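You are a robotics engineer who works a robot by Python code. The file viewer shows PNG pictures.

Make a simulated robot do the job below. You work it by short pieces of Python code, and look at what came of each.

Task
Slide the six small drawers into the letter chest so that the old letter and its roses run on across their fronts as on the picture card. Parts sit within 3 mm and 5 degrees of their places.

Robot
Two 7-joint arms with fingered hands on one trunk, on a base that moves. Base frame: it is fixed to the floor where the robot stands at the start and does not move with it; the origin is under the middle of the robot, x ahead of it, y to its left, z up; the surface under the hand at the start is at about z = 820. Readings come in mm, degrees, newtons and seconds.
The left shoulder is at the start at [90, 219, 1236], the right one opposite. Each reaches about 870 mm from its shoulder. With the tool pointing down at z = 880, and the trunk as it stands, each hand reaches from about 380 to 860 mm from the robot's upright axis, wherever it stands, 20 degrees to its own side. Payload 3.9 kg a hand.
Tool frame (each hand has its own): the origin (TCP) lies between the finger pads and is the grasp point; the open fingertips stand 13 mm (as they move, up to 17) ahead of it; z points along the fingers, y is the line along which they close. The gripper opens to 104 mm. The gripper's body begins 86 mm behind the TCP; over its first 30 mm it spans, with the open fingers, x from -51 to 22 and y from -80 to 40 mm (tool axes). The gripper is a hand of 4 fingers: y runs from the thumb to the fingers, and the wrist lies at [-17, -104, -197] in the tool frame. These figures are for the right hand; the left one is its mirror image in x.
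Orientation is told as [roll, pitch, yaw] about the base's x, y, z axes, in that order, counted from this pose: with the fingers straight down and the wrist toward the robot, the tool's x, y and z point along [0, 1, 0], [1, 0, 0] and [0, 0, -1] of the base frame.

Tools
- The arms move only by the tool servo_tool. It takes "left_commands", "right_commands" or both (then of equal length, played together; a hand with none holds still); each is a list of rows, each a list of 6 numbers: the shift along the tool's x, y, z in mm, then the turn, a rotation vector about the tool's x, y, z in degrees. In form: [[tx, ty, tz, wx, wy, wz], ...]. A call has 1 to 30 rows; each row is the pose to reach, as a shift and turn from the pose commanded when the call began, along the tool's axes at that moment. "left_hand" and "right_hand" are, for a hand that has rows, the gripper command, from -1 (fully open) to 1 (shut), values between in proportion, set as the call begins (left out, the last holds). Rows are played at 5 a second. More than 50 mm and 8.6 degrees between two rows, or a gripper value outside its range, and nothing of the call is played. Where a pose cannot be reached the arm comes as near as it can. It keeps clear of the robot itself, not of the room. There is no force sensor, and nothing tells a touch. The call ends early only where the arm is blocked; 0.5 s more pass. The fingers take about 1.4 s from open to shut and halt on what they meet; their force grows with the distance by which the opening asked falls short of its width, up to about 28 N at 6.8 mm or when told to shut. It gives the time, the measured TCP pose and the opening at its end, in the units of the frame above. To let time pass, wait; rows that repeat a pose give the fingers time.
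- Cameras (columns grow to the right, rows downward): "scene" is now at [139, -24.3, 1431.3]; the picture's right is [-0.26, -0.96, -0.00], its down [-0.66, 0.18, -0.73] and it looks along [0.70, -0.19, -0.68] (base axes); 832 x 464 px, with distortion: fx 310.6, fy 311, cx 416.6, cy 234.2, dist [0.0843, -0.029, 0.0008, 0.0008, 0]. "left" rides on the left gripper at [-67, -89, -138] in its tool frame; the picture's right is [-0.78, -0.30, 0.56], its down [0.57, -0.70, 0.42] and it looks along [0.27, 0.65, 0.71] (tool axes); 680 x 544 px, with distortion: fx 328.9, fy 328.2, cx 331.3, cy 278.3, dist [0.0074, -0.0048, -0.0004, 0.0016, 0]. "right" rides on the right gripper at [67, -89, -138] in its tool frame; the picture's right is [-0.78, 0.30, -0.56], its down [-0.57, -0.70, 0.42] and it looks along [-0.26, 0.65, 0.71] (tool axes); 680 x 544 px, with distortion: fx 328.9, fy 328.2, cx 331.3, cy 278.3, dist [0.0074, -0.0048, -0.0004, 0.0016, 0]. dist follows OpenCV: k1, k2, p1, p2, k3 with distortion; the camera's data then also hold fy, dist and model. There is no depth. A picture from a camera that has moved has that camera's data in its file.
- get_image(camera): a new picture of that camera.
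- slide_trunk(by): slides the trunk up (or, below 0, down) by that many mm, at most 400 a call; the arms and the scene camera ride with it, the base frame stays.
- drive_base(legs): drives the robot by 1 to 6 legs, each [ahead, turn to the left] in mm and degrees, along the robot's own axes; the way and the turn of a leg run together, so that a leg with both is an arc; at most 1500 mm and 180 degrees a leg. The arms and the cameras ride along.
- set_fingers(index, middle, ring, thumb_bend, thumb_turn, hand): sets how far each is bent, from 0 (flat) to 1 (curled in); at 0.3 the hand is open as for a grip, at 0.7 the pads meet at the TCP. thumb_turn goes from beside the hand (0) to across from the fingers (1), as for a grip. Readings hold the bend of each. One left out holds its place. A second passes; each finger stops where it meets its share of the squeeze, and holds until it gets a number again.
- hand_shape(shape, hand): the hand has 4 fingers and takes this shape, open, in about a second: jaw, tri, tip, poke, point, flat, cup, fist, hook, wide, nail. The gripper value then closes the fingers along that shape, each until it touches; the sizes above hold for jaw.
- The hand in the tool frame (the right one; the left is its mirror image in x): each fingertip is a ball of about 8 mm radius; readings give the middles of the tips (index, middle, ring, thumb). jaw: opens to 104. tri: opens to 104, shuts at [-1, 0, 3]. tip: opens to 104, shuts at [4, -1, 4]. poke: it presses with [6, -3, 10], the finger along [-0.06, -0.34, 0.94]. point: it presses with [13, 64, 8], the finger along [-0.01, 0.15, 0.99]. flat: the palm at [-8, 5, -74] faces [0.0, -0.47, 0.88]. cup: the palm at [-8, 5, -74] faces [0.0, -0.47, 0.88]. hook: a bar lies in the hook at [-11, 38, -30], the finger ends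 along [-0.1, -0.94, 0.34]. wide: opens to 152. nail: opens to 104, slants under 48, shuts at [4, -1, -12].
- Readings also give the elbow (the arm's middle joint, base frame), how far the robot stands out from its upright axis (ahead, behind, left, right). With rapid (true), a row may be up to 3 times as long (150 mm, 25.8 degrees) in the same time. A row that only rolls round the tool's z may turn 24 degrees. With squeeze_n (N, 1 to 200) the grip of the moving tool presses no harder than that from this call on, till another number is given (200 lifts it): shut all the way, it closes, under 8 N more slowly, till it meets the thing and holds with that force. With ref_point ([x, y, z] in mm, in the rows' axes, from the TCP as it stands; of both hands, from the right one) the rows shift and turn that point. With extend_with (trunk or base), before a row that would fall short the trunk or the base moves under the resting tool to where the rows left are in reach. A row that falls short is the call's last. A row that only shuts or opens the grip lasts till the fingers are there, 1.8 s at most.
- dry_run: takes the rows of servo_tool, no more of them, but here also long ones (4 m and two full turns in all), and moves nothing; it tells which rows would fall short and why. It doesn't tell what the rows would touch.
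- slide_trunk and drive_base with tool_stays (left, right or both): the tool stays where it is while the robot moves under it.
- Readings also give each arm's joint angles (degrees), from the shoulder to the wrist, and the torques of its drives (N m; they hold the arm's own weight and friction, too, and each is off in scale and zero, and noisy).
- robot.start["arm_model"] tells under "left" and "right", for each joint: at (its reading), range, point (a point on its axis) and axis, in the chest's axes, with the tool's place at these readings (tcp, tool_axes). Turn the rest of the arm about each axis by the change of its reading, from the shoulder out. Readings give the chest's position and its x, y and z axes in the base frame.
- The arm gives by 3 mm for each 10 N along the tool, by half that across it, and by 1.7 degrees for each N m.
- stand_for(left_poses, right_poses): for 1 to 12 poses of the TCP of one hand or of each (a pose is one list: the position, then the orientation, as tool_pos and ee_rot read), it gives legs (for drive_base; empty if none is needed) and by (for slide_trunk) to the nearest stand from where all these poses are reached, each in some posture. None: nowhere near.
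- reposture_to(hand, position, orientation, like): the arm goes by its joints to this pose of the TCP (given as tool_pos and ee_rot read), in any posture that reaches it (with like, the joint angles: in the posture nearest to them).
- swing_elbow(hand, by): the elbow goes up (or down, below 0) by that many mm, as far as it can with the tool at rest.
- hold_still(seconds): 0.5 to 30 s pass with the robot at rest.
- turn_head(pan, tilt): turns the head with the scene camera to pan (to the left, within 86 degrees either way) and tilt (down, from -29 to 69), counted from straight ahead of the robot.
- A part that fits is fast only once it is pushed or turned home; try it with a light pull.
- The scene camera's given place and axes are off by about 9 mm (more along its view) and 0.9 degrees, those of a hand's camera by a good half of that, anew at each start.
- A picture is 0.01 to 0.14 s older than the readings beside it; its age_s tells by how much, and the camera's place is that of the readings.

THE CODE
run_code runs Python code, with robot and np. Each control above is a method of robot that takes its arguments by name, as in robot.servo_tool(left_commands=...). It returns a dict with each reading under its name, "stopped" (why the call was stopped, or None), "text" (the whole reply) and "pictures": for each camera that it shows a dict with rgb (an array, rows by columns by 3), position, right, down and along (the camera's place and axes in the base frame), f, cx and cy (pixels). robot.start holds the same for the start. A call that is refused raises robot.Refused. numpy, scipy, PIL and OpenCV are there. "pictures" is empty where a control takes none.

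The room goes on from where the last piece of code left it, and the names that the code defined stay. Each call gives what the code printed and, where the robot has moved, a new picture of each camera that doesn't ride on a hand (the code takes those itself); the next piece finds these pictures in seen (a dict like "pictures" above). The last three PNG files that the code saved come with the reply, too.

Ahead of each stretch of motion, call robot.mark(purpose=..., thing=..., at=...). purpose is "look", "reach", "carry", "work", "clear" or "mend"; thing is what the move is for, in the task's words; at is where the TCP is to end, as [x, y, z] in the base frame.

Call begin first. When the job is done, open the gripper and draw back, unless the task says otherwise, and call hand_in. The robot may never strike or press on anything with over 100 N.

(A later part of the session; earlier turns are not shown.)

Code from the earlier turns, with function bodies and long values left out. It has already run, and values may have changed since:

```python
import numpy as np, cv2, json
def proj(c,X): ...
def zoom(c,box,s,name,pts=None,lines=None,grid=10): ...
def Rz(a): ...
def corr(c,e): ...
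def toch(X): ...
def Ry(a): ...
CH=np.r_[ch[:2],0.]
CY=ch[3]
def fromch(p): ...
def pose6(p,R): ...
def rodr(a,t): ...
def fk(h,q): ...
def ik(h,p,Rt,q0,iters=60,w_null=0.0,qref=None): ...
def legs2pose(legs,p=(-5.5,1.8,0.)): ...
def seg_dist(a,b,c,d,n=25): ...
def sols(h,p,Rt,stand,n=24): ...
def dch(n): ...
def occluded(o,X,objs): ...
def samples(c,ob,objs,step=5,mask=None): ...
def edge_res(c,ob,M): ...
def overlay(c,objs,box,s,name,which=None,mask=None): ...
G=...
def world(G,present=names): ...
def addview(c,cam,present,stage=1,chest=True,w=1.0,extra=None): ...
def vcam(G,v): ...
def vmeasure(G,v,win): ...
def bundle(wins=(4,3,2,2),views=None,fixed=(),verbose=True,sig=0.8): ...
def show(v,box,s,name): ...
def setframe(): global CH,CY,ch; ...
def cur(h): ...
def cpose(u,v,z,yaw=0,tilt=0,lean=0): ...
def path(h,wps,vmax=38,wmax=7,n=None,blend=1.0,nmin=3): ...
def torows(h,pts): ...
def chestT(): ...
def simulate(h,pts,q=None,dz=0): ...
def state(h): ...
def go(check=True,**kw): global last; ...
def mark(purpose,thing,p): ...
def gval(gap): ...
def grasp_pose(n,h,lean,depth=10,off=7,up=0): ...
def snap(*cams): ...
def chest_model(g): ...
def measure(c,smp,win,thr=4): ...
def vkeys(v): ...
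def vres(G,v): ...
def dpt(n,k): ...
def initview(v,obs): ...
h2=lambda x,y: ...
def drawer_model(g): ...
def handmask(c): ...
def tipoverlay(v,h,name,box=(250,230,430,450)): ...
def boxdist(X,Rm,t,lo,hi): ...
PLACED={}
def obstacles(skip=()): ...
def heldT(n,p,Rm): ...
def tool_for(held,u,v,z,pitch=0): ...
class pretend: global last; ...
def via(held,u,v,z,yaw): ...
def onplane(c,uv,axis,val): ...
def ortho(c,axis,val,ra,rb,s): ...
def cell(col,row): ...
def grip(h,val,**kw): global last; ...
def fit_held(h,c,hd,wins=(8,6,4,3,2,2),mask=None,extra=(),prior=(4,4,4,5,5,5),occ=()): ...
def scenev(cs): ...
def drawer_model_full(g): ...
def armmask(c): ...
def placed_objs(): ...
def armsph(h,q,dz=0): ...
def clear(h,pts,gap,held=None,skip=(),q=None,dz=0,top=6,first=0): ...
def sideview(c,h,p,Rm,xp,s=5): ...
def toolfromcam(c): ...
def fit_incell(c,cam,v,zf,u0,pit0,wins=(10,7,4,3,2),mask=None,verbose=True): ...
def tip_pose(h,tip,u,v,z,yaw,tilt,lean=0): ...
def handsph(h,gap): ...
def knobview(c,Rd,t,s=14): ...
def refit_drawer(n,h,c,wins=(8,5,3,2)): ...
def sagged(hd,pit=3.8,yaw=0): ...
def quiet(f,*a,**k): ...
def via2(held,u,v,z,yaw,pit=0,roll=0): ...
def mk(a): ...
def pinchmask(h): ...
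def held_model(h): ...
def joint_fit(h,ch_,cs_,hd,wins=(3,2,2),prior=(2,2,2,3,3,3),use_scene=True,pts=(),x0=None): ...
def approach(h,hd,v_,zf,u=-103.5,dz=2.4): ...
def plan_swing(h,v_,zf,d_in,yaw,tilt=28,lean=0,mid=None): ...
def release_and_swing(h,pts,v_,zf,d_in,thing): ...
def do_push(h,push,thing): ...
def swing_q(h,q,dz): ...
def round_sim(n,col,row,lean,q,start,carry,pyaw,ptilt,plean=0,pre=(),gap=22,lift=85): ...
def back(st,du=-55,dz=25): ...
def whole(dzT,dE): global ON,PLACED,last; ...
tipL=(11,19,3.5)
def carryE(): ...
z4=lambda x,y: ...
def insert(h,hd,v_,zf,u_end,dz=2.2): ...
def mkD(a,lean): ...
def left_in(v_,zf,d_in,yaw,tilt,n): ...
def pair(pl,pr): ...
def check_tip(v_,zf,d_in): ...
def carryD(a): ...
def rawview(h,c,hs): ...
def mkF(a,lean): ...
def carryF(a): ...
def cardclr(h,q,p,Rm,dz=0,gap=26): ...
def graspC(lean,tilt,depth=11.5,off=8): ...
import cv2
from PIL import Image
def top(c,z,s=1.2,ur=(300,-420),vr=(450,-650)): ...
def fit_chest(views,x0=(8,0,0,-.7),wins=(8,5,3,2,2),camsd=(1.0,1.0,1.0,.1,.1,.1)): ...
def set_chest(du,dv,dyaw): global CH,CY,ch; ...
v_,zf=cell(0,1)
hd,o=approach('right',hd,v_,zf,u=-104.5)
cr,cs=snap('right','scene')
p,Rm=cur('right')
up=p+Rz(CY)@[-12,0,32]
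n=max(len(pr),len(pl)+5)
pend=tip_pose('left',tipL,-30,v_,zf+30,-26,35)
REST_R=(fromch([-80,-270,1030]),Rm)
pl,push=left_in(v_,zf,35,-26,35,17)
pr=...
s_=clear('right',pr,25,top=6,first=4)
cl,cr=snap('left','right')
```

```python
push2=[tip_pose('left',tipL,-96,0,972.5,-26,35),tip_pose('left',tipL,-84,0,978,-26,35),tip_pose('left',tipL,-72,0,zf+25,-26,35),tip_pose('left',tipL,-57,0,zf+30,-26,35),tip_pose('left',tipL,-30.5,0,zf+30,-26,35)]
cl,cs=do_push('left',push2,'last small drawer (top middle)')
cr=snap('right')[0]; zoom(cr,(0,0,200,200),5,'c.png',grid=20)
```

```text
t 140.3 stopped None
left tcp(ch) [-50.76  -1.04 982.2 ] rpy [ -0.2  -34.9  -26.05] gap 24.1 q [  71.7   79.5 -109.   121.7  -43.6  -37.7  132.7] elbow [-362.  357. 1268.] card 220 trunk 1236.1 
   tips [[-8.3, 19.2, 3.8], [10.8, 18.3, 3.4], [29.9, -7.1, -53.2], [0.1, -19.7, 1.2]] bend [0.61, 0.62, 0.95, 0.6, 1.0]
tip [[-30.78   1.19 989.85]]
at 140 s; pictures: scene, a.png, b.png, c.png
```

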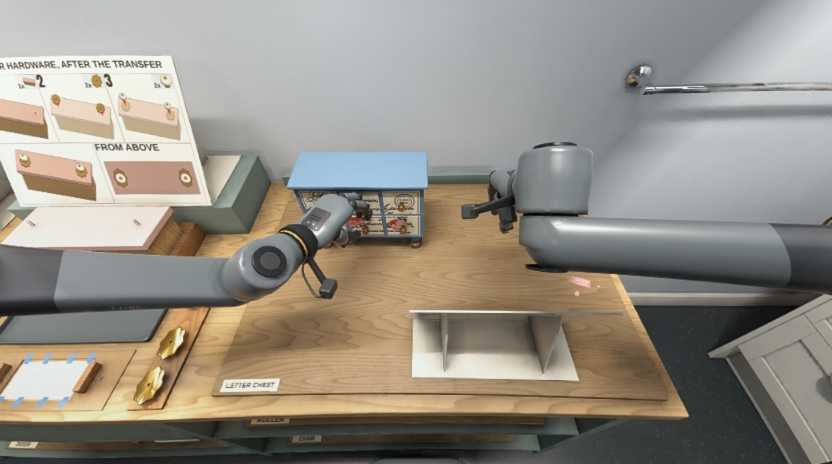

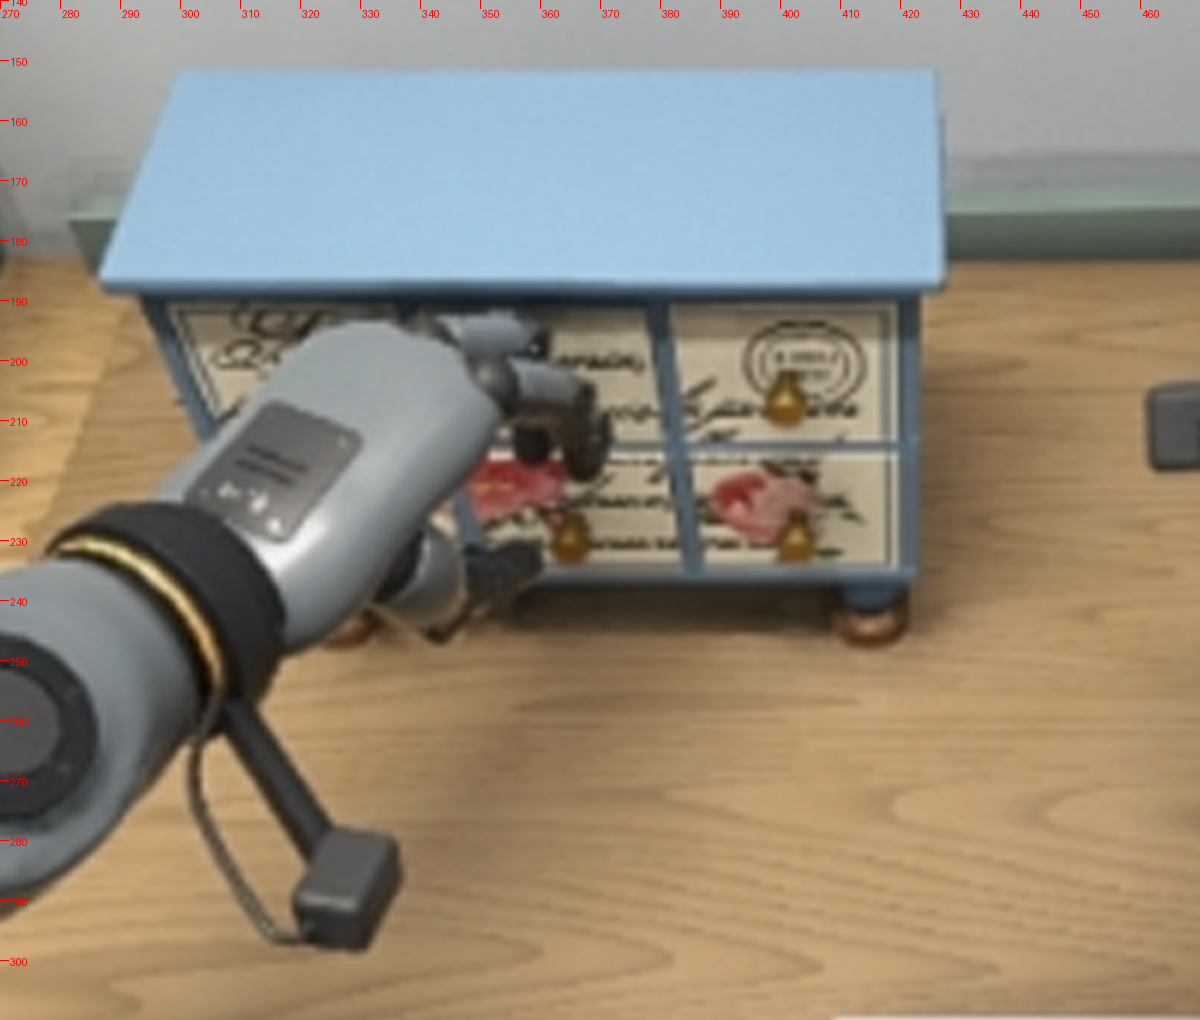

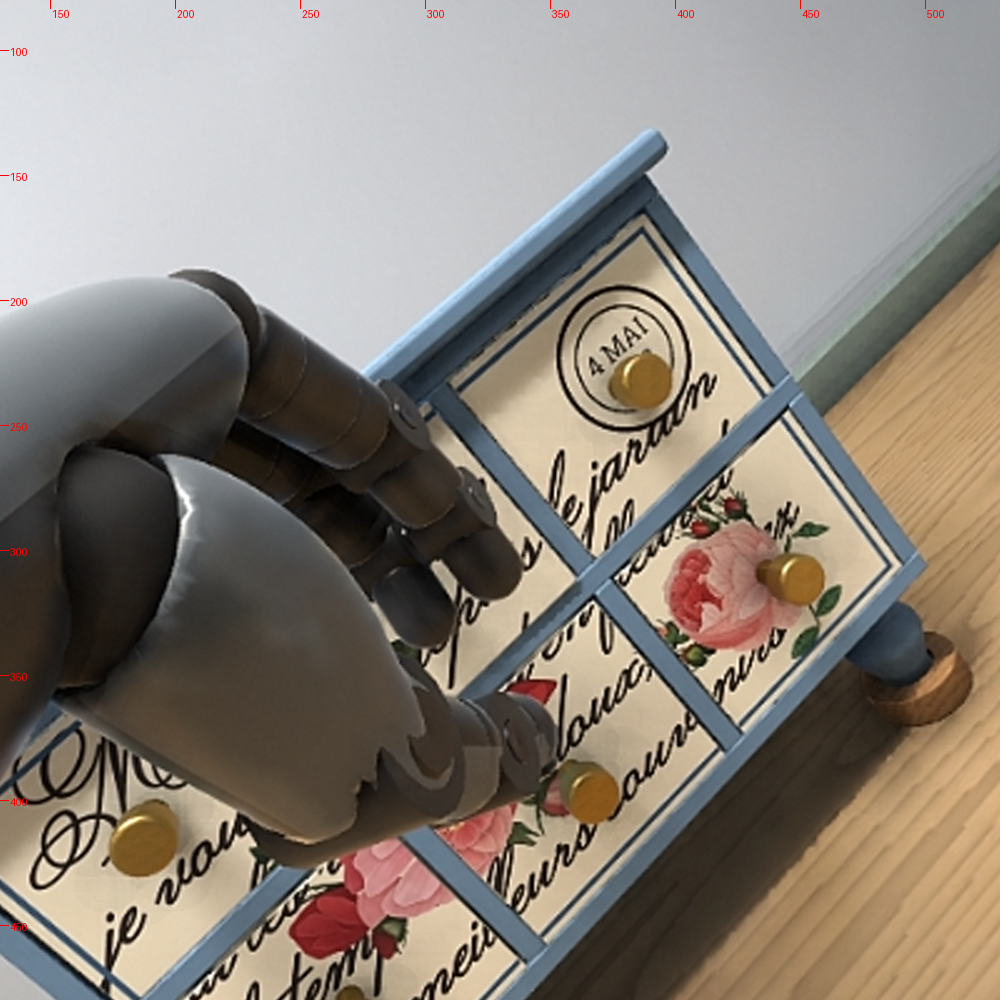

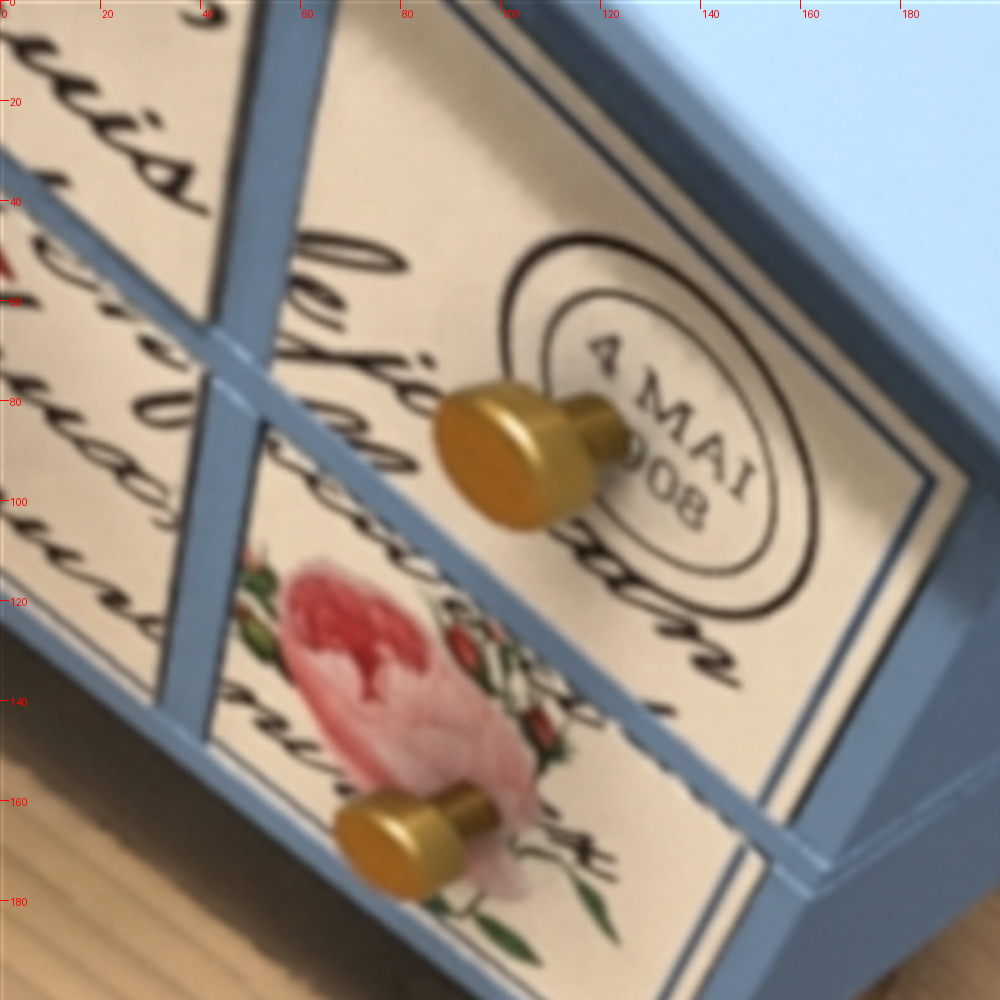

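```python
cR=corr(cr,G['e_right']); cL=corr(cl,G['e_left']); cS=corr(cs,G['e_scene'])
print('cams',toch(cR['position']),toch(cL['position']),toch(cS['position']))
ortho(cR,0,0,(-10,-135),(900,1030),9).save('a.png')
ortho(cL,0,0,(135,-135),(870,1035),5).save('b.png')
def prof(c,va,za,alongv):
    V_,Z_=np.meshgrid(va,za); Q=np.stack([0*V_,V_,Z_],-1).reshape(-1,3); uv=proj(c,Q@Rz(CY).T+CH).reshape(*V_.shape,2).astype(np.float32)
    im=cv2.remap(c['rgb'].astype(np.float32),uv[...,0],uv[...,1],cv2.INTER_CUBIC); return np.median(im,axis=0 if alongv else 1)
va=np.arange(-32,-50,-.75)
for nm,za in (('top',np.arange(962,1000,1.)),('bottom',np.arange(892,940,1.))):
    print(nm,np.round(prof(cR,va,za,True)[:,0]).astype(int))
za=np.arange(963,945,-.75)
for nm,vv in (('mid',np.arange(-10,-35,-1.)),('right',np.arange(-50,-110,-1.))):
    print(nm,np.round(prof(cR,vv,za,False)[:,0]).astype(int))
```

```text
cams [[-184.78 -182.03 1157.16]] [[-215.63    4.54 1039.74]] [[-461.98 -121.61 1448.36]]
top [221 222 222 222 221 207 139  72  69  94 100 101 103 103 103 104 101 114 190 213 212 215 218 220]
bottom [215 214 216 217 218 215 185 106  70  94 104 103 103 104 104 105 103  82  91 152 190 187 182 188]
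mid [225 225 225 224 224 223 214 181 130  94  86  92  98 101 106 122 150 173 168 162 133 149 167 212]
right [217 211 209 208 205 201 180 148 120 106 102 103 104 104 102 106 125 152 155 154 137 148 177 205]
at 140 s; pictures: a.png, b.png
```

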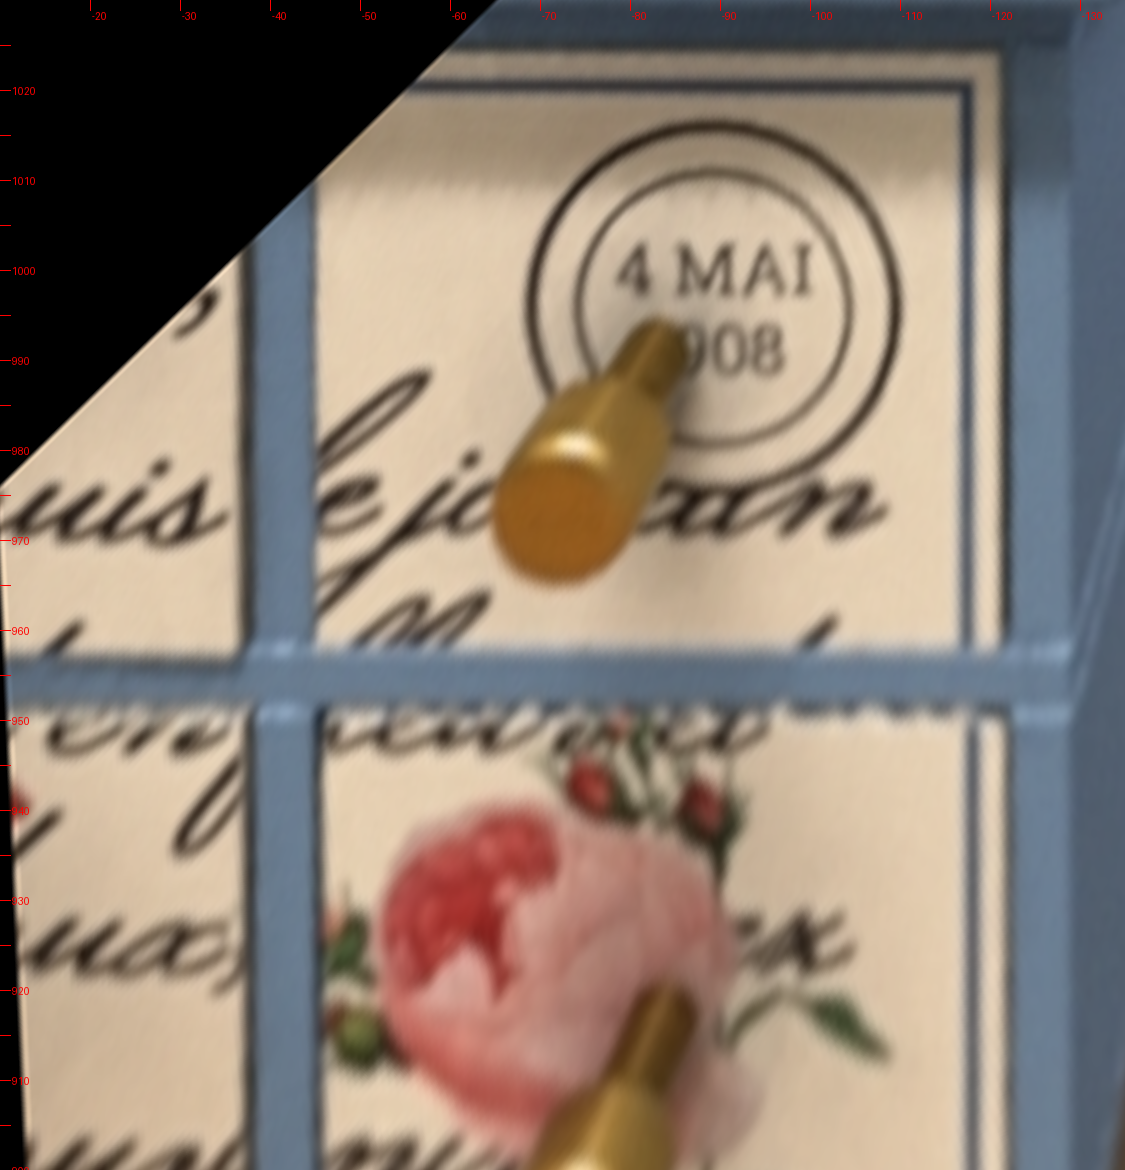

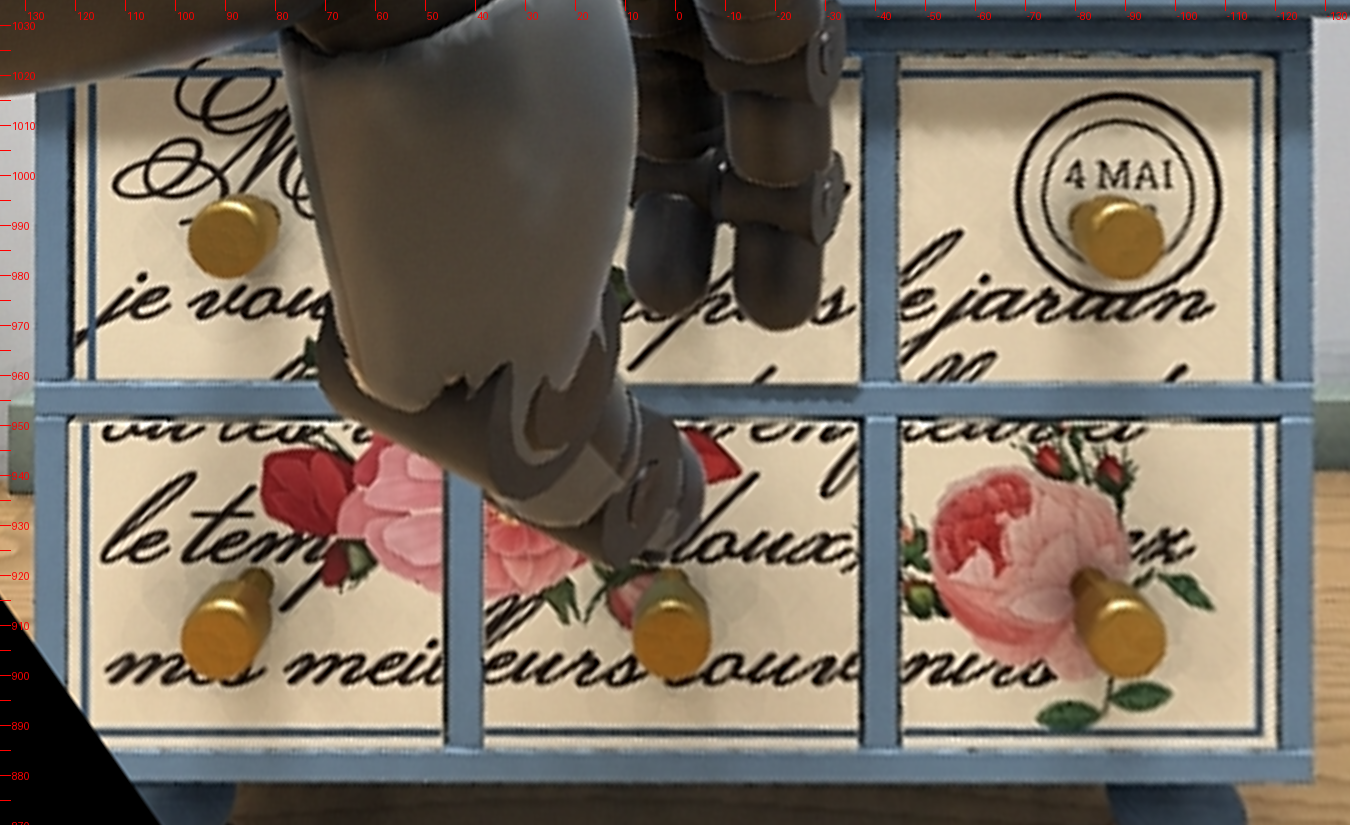

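```python
PLACED['C']=cell(0,1)
p,Rm=cur('left'); REST_L=cpose(-160,225,1020,-4,33,0)
pl=path('left',[(p+Rz(CY)@[-70,25,6],Rm),REST_L],vmax=32,blend=.8)
print(len(pl),np.round([toch(a[0])[0] for a in pl]))
k=5
s_=clear('left',pl[:k],24,first=1,top=4); s_=clear('left',pl,104,first=k-1,top=5); print(np.round(s_[-1][0]))
clear('right',[cur('right')],104,top=4)
```

```text
11 [[ -59.    2.  983.]
 [ -80.    9.  985.]
 [-108.   22.  988.]
 [-125.   45.  992.]
 [-131.   76.  997.]
 [-137.  108. 1001.]
 [-143.  139. 1006.]
 [-149.  171. 1011.]
 [-155.  200. 1016.]
 [-159.  218. 1019.]
 [-160.  225. 1020.]]
left sim: max err 0.0 min card 221 end q [  67.  102. -113.  136.  -56.  -38.  138.] elbow [-466.  390. 1302.] wrist [-310.  161. 1100.]
   clear: [(29, 'Cknob', 'm0', 1), (39, 'chesttop', 'm2', 1), (46, 'chest', 'm2', 1), (55, 'Fknob', 'r1', 1)]
left sim: max err 0.0 min card 221 end q [  65.  128. -114.  137.  -68.  -29.  155.] elbow [-587.  368. 1351.] wrist [-353.  255. 1128.]
   clear: [(56, 'Fknob', 'm0', 4), (64, 'chesttop', 'm0', 4), (71, 'chest', 'm0', 4), (75, 'Cknob', 'i0', 4), (110, 'Eknob', 'm0', 4)]
[  65.  128. -114.  137.  -68.  -29.  155.]
right sim: max err 0.0 min card 202 end q [ 62.  78. -72. 140.  38. -77.  81.] elbow [-354. -579. 1250.] wrist [-199. -266. 1220.]
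   clear: [(93, 'card', 't0', 0), (100, 'cardback', 't0', 0), (110, 'chesttop', 'i2', 0), (119, 'chest', 'i2', 0)]
at 140 s; pictures: none, as the robot has not moved
```

```python
mark('clear','letter chest with its six drawers',REST_L[0])
go(left=path('left',[(p+Rz(CY)@[-75,22,6],Rm)],vmax=32,n=4))
pl=path('left',[REST_L],vmax=32)
go(left=pl,right=[cur('right')]*len(pl),left_hand=-1,right_hand=-1)
cl,cr,cs=snap('left','right','scene')
cR=corr(cr,G['e_right']); cL=corr(cl,G['e_left']); cS=corr(cs,G['e_scene'])
print('cams',toch(cR['position']),toch(cL['position']))
ortho(cL,0,0,(135,-135),(870,1035),5).save('a.png')
ortho(cS,0,0,(135,-135),(870,1035),5).save('b.png')
Image.fromarray(cl['rgb']).resize((1020,816),Image.BICUBIC).save('c.png')
```

```text
t 141.6 stopped None
left tcp(ch) [-127.51   22.78  985.7 ] rpy [ -0.2  -34.9  -26.05] gap 23.4 q [  68.8   92.2 -113.9  134.7  -53.2  -40.6  133.5] elbow [-418.  382. 1282.] card 244 trunk 1232.1 
   tips [[-8.3, 19.2, 3.8], [11.5, 18.3, 4.5], [29.9, -7.1, -53.2], [0.1, -19.7, 1.2]] bend [0.61, 0.61, 0.95, 0.6, 1.0]
t 143.8 stopped None
left tcp(ch) [-159.63  224.45 1021.8 ] rpy [ -0.1  -33.    -3.95] gap 93.8 q [  65.8  129.8 -113.6  137.5  -67.8  -27.9  155.3] elbow [-594.  366. 1350.] card 389 trunk 1232.8 
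   tips [[-12.3, 57.8, 2.5], [11.5, 59.5, 4.2], [29.9, -7.1, -53.2], [0.5, -60.3, 0.5]] bend [0.32, 0.3, 0.95, 0.36, 0.98]
right tcp(ch) [ -80.61 -270.92 1030.  ] rpy [-7.5  -4.    2.25] gap 103.2 q [ 63.9  78.5 -73.4 139.6  38.6 -76.7  81.4] elbow [-353. -580. 1253.] card 203 trunk 1232.8 
   tips [[11.1, 55.3, 4.4], [-11.0, 59.9, 4.3], [-29.7, -7.4, -54.5], [-0.3, -60.1, 1.1]] bend [0.32, 0.3, 0.95, 0.3, 0.97]
cams [[-184.47 -182.23 1156.76]] [[-313.01  165.6  1085.6 ]]
at 144 s; pictures: scene, a.png, b.png, c.png
```

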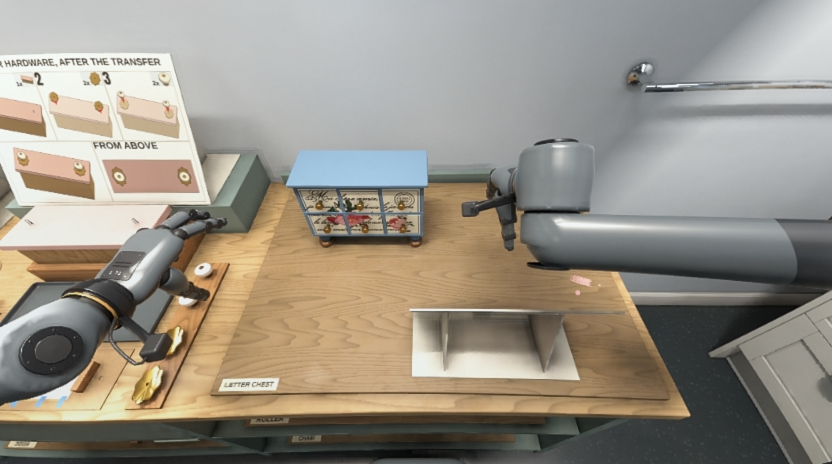

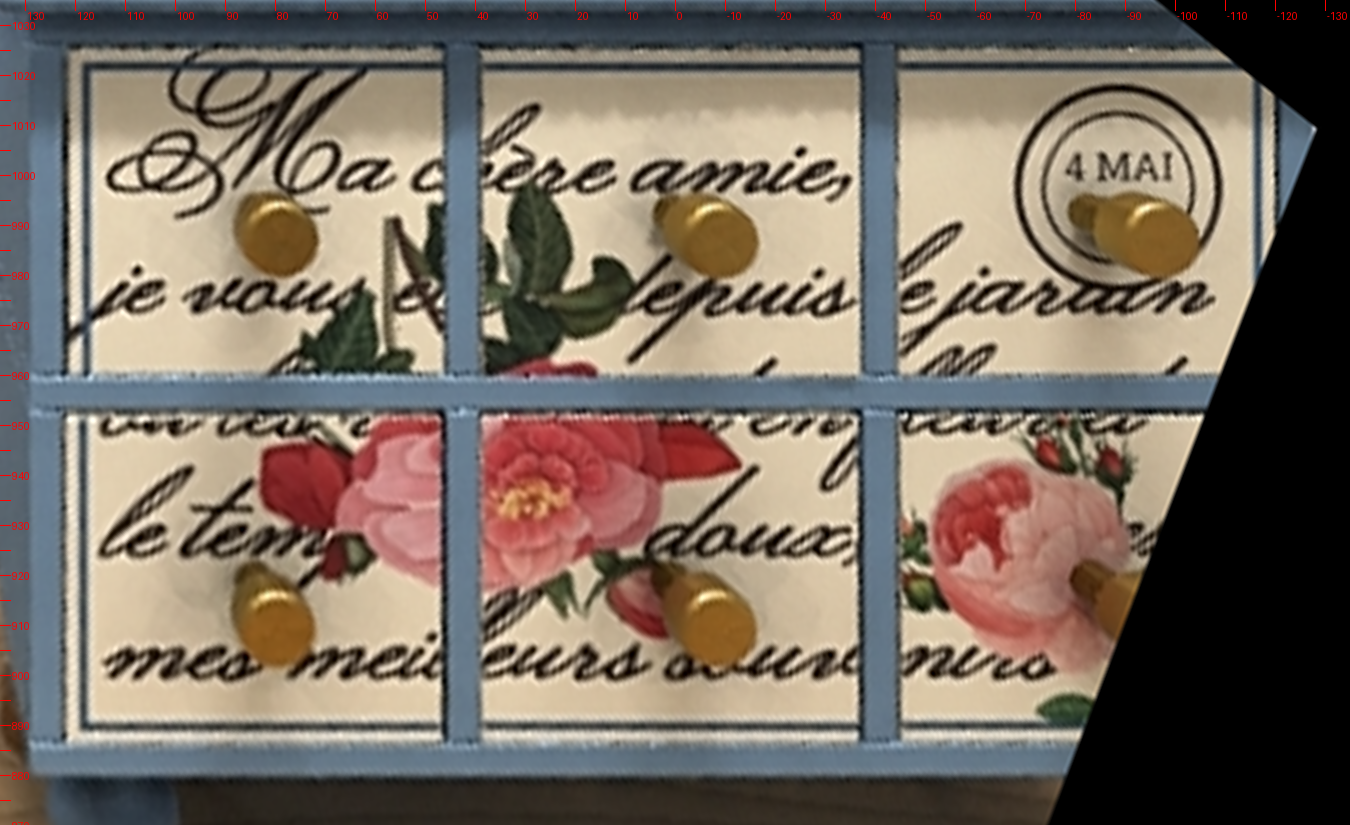

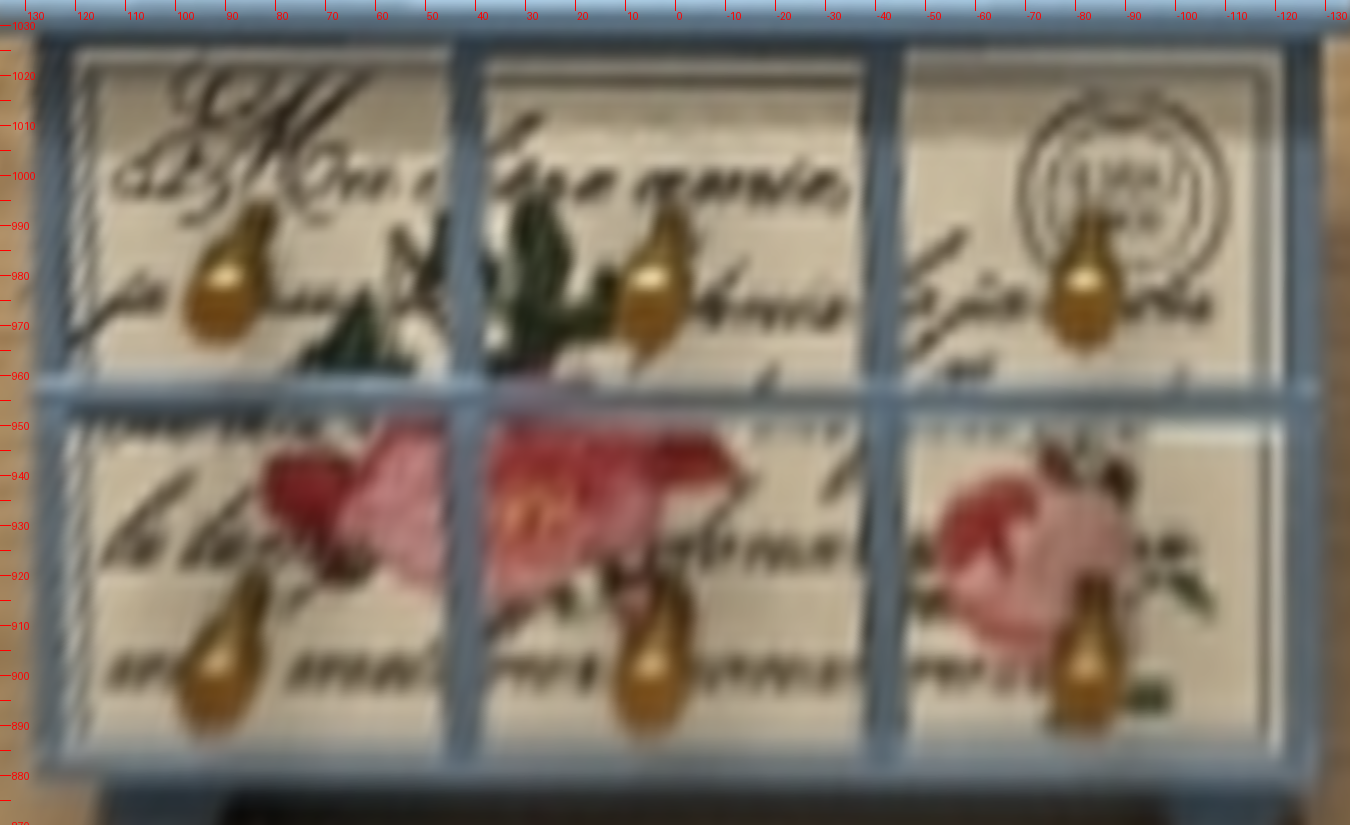

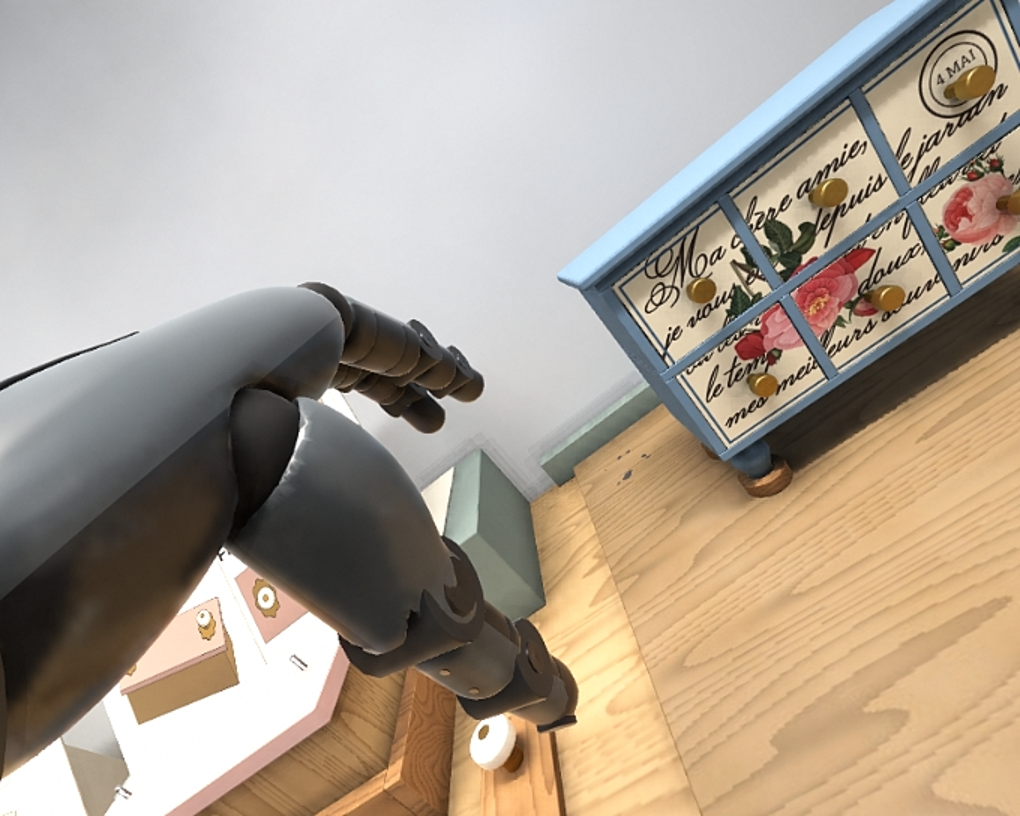

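Request:
hand_in()

```text
Handed in.
```

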